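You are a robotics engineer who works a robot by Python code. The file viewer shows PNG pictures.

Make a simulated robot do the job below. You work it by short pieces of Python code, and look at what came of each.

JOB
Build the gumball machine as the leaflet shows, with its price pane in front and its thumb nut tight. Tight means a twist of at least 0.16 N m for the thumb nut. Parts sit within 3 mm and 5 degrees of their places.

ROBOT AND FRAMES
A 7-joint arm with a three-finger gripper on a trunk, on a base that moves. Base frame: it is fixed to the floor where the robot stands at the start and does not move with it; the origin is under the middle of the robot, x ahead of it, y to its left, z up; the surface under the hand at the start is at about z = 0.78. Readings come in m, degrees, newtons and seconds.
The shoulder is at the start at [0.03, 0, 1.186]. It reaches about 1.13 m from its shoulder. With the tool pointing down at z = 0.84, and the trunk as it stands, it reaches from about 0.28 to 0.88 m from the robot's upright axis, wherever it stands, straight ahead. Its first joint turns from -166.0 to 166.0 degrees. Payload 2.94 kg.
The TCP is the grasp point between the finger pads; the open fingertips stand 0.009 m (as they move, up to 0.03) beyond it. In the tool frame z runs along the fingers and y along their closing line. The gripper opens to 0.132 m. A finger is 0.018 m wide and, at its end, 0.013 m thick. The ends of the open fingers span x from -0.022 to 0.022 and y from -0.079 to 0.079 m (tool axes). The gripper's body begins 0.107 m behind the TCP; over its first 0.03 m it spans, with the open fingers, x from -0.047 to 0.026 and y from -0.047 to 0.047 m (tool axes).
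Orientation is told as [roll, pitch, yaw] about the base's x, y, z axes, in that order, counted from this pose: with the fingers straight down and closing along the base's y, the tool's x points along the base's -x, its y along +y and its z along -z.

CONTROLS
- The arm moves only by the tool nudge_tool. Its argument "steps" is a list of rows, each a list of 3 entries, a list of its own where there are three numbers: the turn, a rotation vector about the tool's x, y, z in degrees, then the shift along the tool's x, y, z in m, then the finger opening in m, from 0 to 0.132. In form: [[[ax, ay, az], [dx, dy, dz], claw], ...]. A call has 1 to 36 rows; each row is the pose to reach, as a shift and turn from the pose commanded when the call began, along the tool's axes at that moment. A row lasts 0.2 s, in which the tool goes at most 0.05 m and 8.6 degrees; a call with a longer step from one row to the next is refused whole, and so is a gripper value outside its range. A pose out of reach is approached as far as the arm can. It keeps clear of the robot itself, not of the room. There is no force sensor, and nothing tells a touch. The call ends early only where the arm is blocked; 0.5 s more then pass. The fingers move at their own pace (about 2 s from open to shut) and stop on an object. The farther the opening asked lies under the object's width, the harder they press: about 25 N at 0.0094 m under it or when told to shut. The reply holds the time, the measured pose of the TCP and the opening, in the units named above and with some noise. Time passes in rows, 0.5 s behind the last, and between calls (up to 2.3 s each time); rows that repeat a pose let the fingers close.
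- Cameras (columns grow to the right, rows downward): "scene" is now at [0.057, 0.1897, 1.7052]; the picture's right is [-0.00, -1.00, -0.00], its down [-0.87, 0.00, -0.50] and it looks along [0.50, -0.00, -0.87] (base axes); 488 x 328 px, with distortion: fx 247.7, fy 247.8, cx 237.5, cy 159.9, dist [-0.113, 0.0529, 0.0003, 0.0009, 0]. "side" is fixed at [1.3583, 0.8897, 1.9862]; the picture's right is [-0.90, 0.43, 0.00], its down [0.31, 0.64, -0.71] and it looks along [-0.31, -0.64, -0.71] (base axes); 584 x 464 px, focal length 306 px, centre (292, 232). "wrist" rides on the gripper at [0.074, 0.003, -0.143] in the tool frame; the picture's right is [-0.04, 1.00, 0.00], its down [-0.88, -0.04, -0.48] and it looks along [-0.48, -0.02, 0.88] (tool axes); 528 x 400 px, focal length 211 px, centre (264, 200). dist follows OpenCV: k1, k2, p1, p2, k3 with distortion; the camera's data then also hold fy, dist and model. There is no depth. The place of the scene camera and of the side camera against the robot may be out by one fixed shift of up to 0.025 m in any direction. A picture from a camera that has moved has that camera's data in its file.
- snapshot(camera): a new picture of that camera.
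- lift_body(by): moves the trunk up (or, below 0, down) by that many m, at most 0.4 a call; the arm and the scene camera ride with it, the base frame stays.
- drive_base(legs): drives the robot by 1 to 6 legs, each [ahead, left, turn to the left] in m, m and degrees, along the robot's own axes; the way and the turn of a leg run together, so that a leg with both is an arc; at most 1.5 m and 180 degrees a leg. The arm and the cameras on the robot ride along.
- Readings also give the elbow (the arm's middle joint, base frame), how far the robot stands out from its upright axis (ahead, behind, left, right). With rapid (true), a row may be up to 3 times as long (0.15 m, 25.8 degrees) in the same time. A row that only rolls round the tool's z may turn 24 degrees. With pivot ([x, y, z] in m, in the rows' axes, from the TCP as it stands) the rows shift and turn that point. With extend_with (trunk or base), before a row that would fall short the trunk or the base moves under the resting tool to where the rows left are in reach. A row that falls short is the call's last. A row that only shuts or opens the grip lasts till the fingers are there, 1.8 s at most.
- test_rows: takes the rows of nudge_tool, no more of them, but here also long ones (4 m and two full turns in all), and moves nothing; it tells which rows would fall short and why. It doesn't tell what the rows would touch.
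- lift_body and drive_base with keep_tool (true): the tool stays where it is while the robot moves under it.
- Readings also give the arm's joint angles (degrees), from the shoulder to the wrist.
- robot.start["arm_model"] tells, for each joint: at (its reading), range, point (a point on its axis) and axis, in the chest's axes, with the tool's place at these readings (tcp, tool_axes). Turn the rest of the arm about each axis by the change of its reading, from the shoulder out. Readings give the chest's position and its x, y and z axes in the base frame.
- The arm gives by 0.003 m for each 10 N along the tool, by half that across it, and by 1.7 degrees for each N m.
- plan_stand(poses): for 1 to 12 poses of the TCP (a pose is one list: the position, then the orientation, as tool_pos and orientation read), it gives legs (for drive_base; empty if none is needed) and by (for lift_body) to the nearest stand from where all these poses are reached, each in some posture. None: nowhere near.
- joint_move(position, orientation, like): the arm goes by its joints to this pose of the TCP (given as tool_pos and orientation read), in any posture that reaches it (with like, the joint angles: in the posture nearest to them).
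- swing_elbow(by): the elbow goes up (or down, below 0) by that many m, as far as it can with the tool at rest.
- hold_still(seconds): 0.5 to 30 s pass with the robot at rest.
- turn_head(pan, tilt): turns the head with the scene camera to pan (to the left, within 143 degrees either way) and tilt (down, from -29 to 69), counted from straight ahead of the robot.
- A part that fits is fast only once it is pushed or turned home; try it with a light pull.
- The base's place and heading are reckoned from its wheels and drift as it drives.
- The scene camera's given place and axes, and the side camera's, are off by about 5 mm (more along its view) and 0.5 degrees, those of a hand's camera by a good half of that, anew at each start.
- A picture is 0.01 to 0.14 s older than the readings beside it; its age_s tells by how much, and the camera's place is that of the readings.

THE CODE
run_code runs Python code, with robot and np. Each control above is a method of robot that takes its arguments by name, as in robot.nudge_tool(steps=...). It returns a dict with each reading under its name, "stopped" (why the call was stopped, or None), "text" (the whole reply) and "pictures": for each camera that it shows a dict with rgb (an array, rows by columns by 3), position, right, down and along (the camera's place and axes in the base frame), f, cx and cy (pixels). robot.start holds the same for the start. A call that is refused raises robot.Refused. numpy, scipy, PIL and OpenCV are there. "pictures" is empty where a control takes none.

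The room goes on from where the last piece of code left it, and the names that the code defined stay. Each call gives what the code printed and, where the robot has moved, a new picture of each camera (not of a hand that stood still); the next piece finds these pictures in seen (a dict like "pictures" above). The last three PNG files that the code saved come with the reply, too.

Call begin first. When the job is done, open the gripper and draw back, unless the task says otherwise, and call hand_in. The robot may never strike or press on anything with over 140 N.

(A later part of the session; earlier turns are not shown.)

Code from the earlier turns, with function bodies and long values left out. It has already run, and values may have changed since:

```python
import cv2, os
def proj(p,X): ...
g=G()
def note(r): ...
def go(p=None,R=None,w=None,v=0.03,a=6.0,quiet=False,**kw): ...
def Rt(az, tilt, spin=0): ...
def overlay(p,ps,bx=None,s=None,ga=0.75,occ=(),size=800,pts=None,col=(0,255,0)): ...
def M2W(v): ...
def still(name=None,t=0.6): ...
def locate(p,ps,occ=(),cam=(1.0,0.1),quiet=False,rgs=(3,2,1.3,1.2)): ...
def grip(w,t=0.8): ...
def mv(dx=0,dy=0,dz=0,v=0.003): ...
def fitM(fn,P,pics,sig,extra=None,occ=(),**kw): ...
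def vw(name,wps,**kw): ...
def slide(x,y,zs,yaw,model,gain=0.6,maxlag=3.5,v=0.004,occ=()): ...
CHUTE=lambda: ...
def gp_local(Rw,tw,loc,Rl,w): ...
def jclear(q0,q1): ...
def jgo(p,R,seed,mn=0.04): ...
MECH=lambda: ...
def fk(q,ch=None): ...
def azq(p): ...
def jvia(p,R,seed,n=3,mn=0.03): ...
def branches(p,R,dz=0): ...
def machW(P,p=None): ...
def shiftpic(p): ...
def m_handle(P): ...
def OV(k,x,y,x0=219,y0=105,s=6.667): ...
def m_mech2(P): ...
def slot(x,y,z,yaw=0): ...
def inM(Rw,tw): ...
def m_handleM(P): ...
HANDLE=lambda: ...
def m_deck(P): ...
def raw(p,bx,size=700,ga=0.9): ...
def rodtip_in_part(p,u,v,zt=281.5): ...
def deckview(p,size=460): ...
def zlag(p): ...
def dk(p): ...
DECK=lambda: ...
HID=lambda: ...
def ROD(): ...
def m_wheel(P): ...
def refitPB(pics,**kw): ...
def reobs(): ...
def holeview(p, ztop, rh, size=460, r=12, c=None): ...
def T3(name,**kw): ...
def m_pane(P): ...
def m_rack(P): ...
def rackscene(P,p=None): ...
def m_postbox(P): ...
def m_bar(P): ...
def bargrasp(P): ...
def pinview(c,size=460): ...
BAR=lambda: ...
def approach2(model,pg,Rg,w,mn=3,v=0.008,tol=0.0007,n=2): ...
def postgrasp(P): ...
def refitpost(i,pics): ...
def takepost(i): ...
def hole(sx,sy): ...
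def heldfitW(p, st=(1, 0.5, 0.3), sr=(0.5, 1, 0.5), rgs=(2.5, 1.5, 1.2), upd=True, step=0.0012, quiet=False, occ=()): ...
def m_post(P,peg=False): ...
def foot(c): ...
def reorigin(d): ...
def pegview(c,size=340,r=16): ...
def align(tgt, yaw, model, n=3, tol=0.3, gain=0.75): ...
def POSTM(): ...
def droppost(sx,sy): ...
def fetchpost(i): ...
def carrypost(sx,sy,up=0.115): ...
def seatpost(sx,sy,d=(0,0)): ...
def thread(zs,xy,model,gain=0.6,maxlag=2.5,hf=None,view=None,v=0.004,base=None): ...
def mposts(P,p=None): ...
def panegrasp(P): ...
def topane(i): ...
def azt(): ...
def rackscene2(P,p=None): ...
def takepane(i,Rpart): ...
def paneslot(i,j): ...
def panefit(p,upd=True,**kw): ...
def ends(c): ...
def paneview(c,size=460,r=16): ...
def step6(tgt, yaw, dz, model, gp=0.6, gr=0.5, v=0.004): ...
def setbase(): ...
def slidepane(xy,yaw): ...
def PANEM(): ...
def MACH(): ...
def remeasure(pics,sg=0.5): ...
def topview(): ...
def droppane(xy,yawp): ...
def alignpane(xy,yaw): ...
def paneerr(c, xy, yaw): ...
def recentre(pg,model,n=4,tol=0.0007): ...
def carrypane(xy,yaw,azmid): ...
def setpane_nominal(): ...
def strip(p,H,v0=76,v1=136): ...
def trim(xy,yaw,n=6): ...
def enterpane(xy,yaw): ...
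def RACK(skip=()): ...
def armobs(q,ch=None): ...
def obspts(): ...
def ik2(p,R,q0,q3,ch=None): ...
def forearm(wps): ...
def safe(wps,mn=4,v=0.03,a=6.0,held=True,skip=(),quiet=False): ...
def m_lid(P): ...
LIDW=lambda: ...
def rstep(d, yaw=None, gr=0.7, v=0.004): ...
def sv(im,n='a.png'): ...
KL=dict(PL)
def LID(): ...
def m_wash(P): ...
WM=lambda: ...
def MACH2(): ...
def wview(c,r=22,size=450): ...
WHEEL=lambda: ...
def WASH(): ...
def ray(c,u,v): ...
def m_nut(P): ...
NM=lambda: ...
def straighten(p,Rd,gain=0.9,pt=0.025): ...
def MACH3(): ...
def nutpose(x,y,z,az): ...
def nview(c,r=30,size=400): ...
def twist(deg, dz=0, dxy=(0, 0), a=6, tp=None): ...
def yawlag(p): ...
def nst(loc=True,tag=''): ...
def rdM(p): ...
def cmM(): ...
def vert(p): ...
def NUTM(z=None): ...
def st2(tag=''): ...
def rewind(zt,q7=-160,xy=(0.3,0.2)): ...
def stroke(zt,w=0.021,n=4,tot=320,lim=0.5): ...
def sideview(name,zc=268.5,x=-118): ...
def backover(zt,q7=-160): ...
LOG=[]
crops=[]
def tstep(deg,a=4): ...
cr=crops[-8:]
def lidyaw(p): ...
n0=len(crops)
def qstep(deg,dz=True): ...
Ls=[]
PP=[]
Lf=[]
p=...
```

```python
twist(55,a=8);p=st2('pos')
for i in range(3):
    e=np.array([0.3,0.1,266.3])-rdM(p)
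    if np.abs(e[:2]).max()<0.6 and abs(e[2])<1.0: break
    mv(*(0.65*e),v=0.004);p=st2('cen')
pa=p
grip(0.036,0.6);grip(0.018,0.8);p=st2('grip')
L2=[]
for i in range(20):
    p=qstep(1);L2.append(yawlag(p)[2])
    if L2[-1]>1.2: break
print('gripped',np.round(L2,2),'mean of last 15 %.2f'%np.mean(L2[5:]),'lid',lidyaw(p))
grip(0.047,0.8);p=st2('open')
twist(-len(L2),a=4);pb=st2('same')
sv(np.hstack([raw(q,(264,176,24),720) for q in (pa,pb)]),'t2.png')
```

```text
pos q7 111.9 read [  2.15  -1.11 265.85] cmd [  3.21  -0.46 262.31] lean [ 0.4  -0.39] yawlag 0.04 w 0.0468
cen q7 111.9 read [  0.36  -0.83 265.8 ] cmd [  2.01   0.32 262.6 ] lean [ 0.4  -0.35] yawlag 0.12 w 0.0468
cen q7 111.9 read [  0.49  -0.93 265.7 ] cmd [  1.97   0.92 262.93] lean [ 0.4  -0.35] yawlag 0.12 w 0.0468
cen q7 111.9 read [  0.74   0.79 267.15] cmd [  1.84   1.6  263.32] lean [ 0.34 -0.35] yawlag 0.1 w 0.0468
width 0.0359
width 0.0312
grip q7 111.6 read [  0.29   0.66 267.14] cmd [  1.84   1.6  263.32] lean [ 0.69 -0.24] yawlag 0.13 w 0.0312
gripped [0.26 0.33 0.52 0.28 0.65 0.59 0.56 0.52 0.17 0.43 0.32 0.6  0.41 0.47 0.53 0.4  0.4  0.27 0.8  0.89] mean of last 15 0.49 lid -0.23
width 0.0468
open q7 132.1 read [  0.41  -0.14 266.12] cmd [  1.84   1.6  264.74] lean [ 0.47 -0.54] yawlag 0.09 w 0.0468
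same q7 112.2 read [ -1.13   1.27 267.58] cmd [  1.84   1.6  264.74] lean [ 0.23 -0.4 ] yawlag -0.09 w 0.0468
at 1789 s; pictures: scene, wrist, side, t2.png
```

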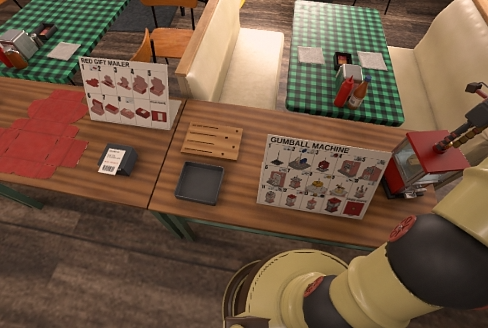

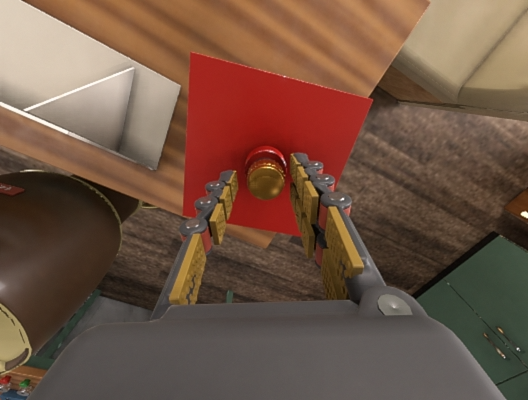

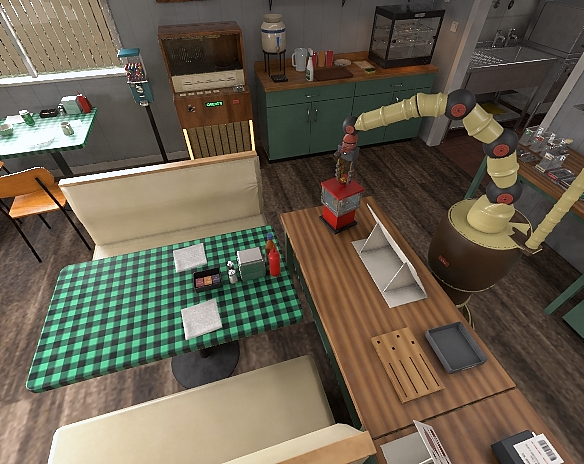

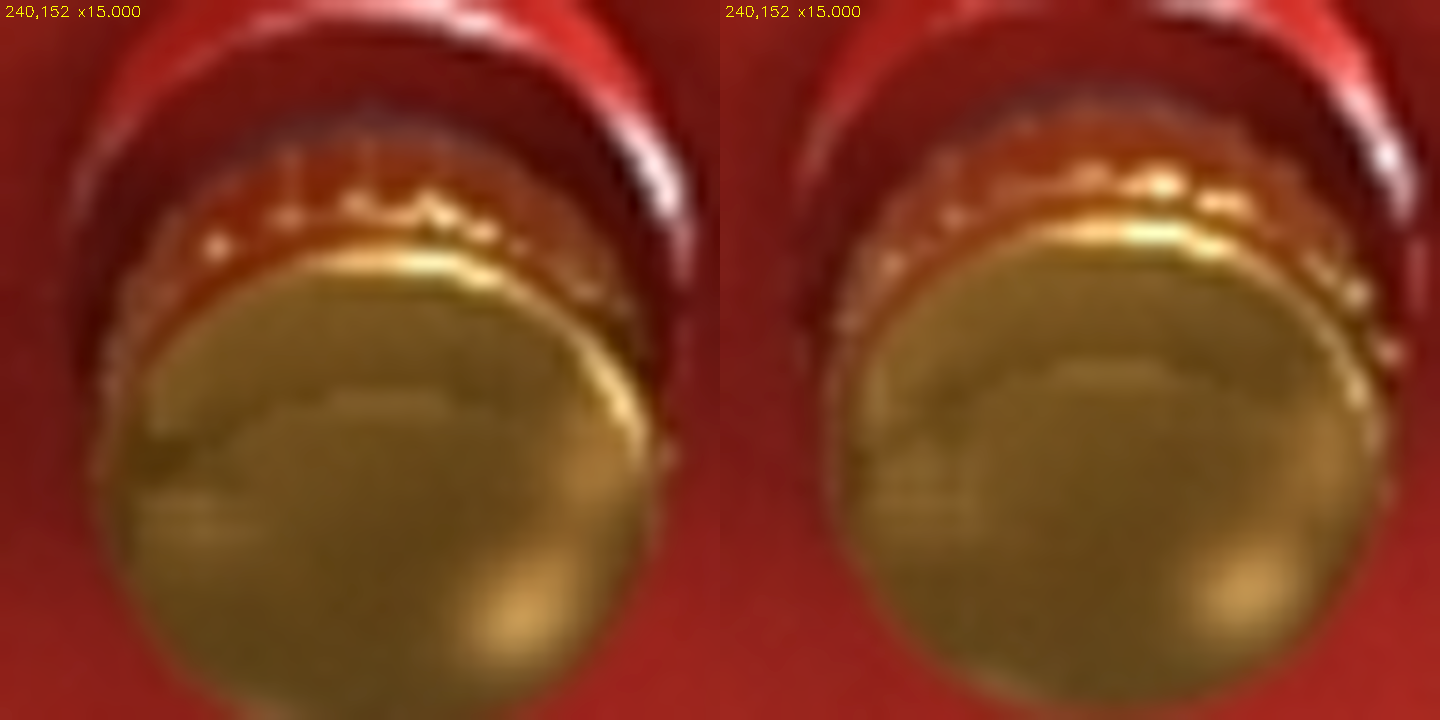

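```python
go(g.pc+[0,0,0.05],quiet=True,v=0.02)
twist(-70-g.last['joint angles'][6],a=12)
safe([(M2W((-70,0,350)),Rt(6,25,0),0.1),(M2W((-118,0,320)),Rt(6,55,0),0.12),(M2W((-118,0,265)),Rt(6,62,0),0.12)],quiet=True)
p=still('fin0');c=locate(p,MACH3())
uv=proj(c,M2W((0,0,268))[None])[0].round().astype(int)
sv(np.hstack([raw(c,(uv[0],uv[1],26),700),overlay(c,MACH3(),(264,125,95),size=700)]),'f0.png')
p=vw('fin1',[(M2W((-200,-10,250)),Rt(6,55,0),0.12),(M2W((-205,-10,170)),Rt(6,55,0),0.12)])
c=locate(p,MACH3())
A=raw(c,(264,165,150),800);B=overlay(c,MACH3(),(264,165,150),size=800)
sv(np.hstack([A[::-1,::-1],B[::-1,::-1]]),'f1.png')
```

```text
fit n=1224 med=0.23 
 located: vs reading [ 0.88  0.55 -0.92] vs cmd [-2.04  1.36  0.9 ] [-0.44 -0.    0.  ]
fin1 [85.5, 21.6, 46.9, 80.1, 69.7, 61.3, -144.0]
fit n=1736 med=0.26 
 located: vs reading [-0.51 -0.55  0.08] vs cmd [ 0.2  -2.37  0.34] [-0.3  -0.25 -0.12]
at 1801 s; pictures: scene, wrist, side, f0.png, f1.png
```

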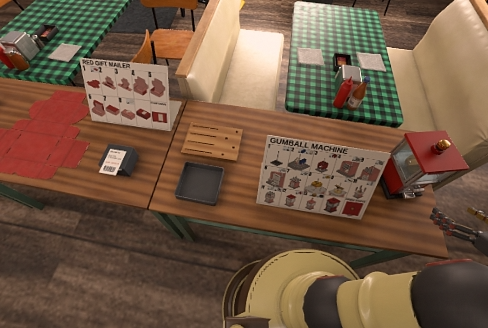

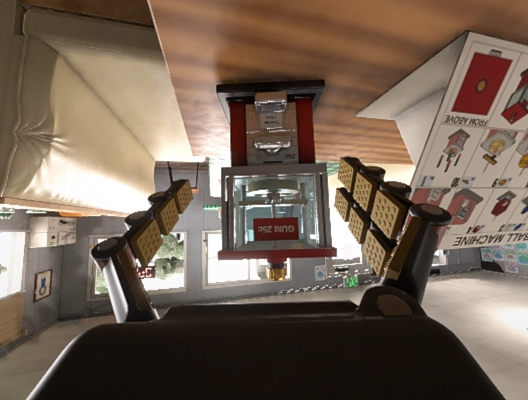

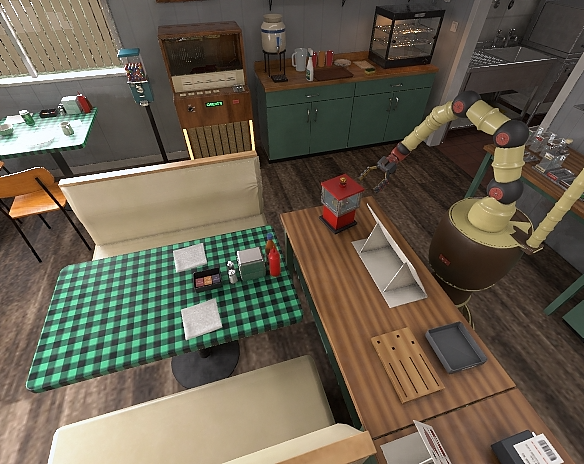

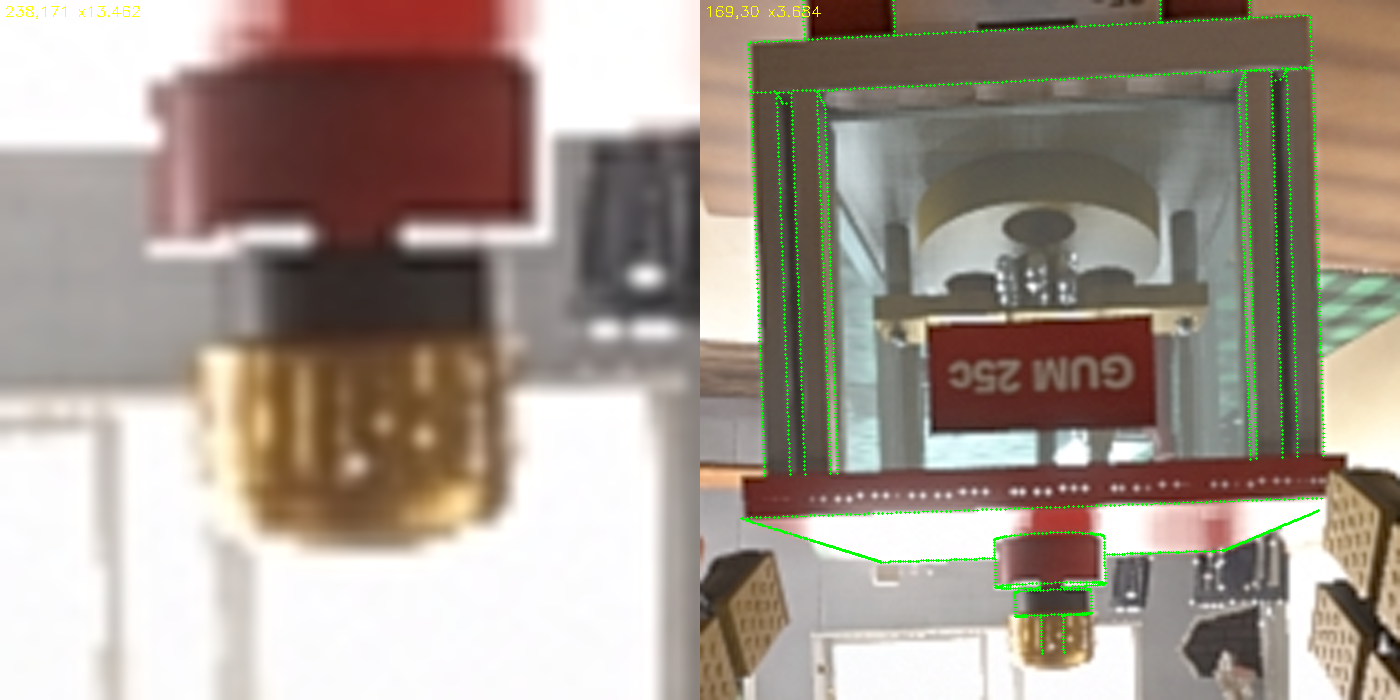

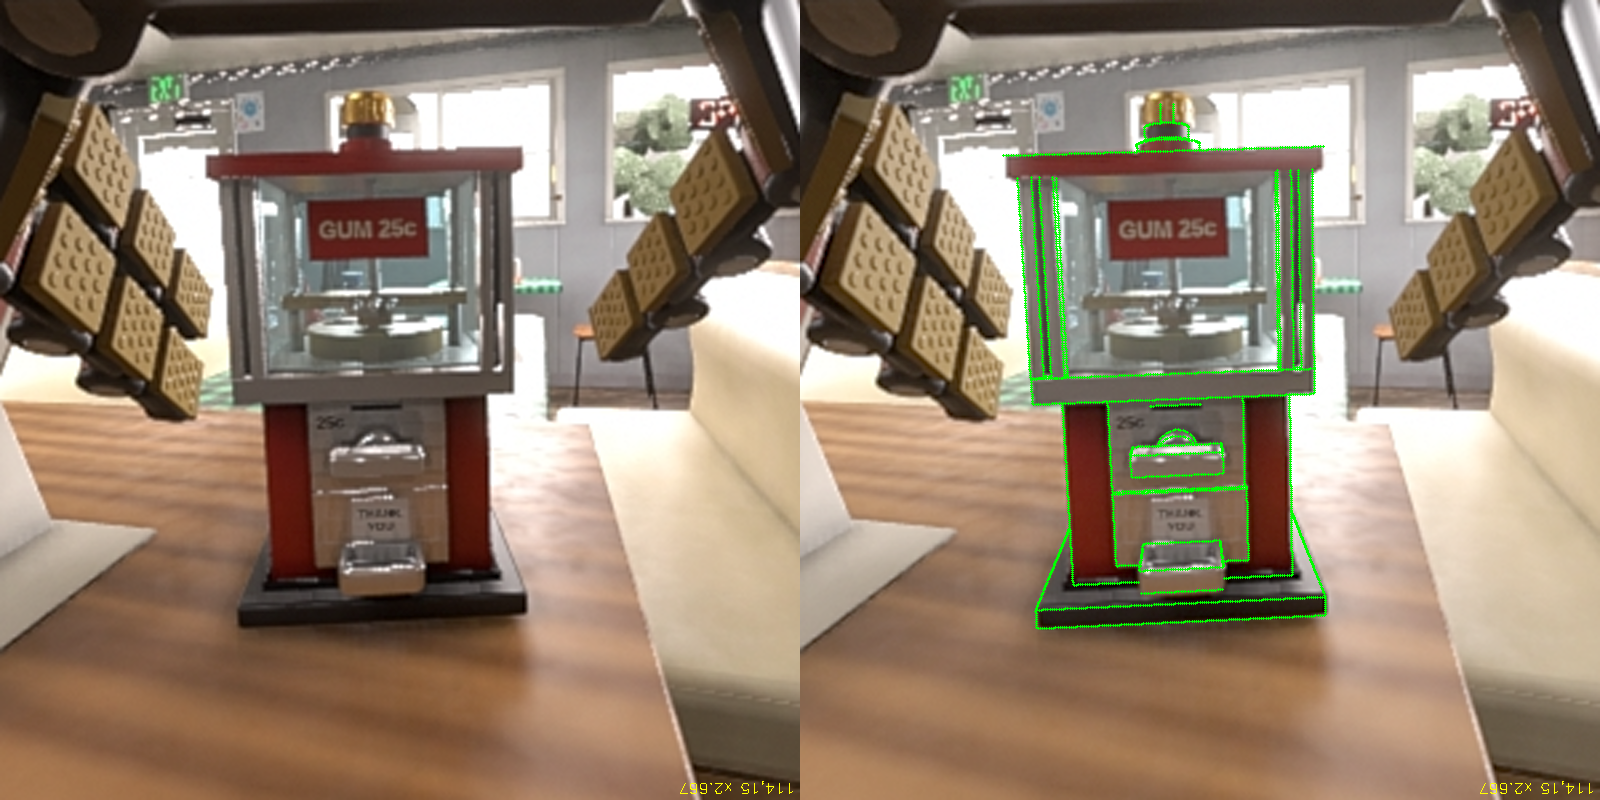

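```python
safe([(M2W((-205,-10,300)),Rt(6,45,0),0.132),(M2W((-190,0,420)),Rt(6,15,0),0.132)],quiet=True)
note(robot.hold_still(seconds=2.0))
s1=robot.snapshot(camera='side')['pictures']['side']['rgb'];s0=robot.start['pictures']['side']['rgb']
cr=lambda im: cv2.resize(np.array(im)[150:464,150:540],None,fx=2.2,fy=2.2,interpolation=cv2.INTER_CUBIC)
sv(np.hstack([cr(s0),cr(s1)]),'cmp.png')
print(g.last['width'], g.pc)
```

```text
0.1321 [ 0.3832 -0.1735  1.2142]
at 1806 s; pictures: scene, wrist, side, cmp.png
```

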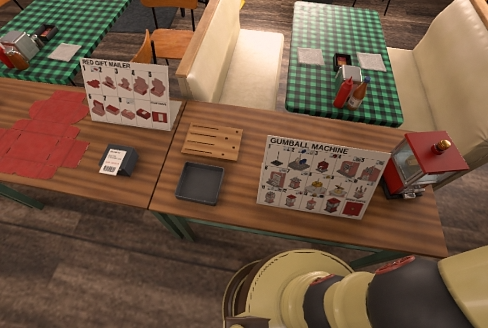

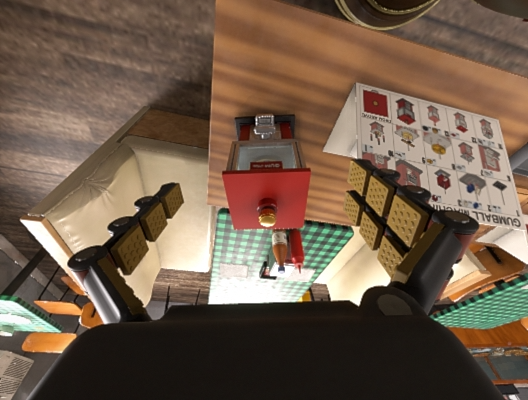

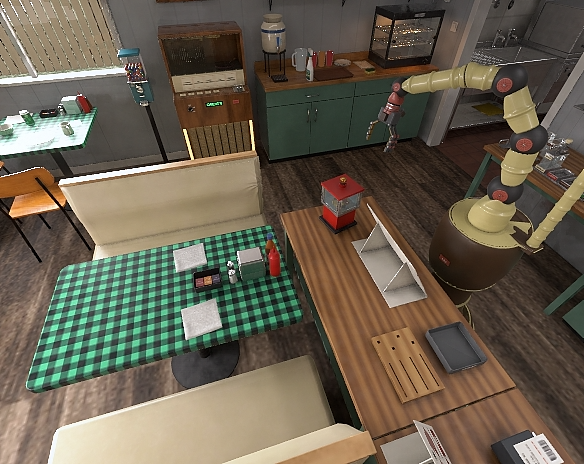

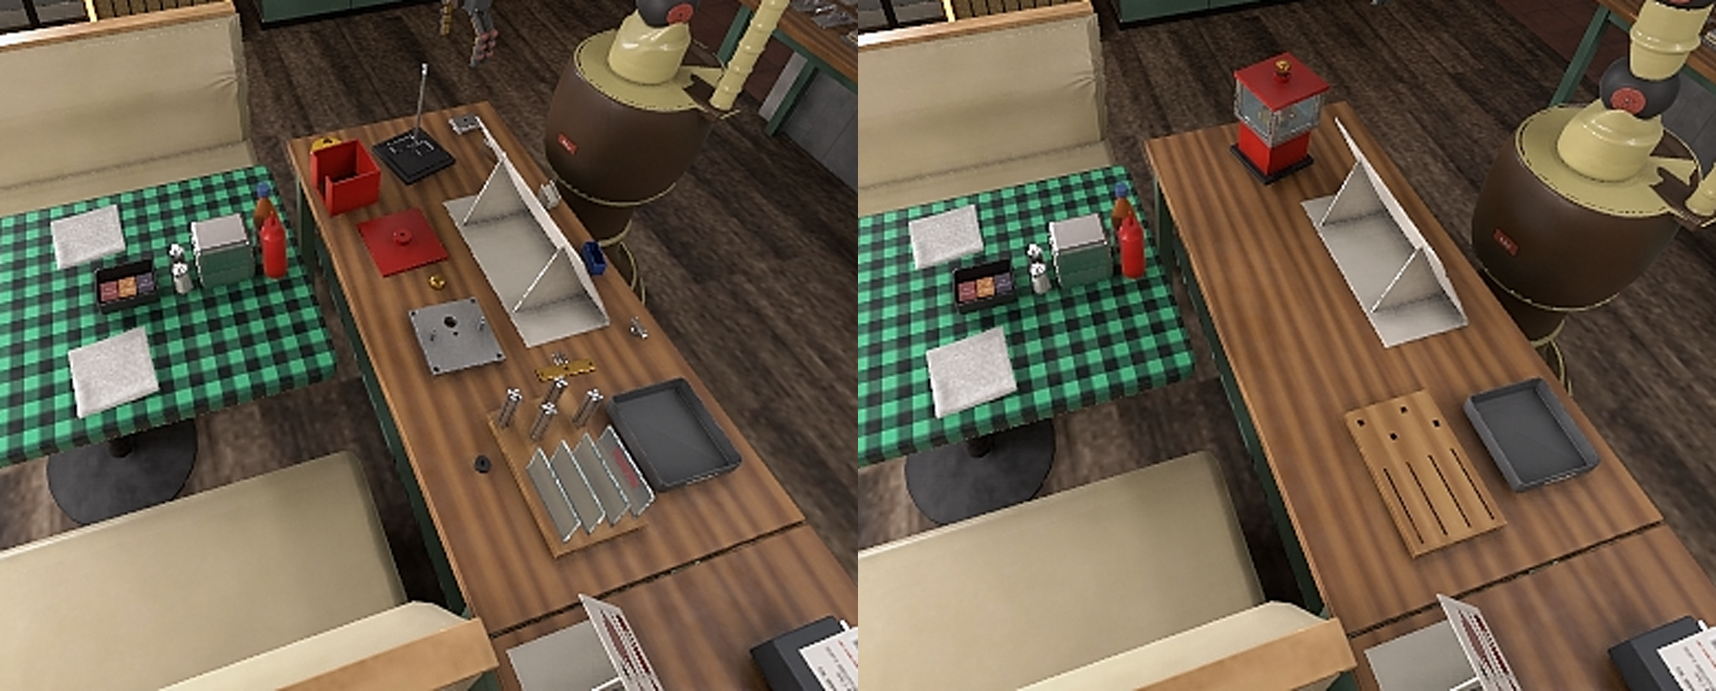

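Request:
hand_in()

```text
Handed in.
```

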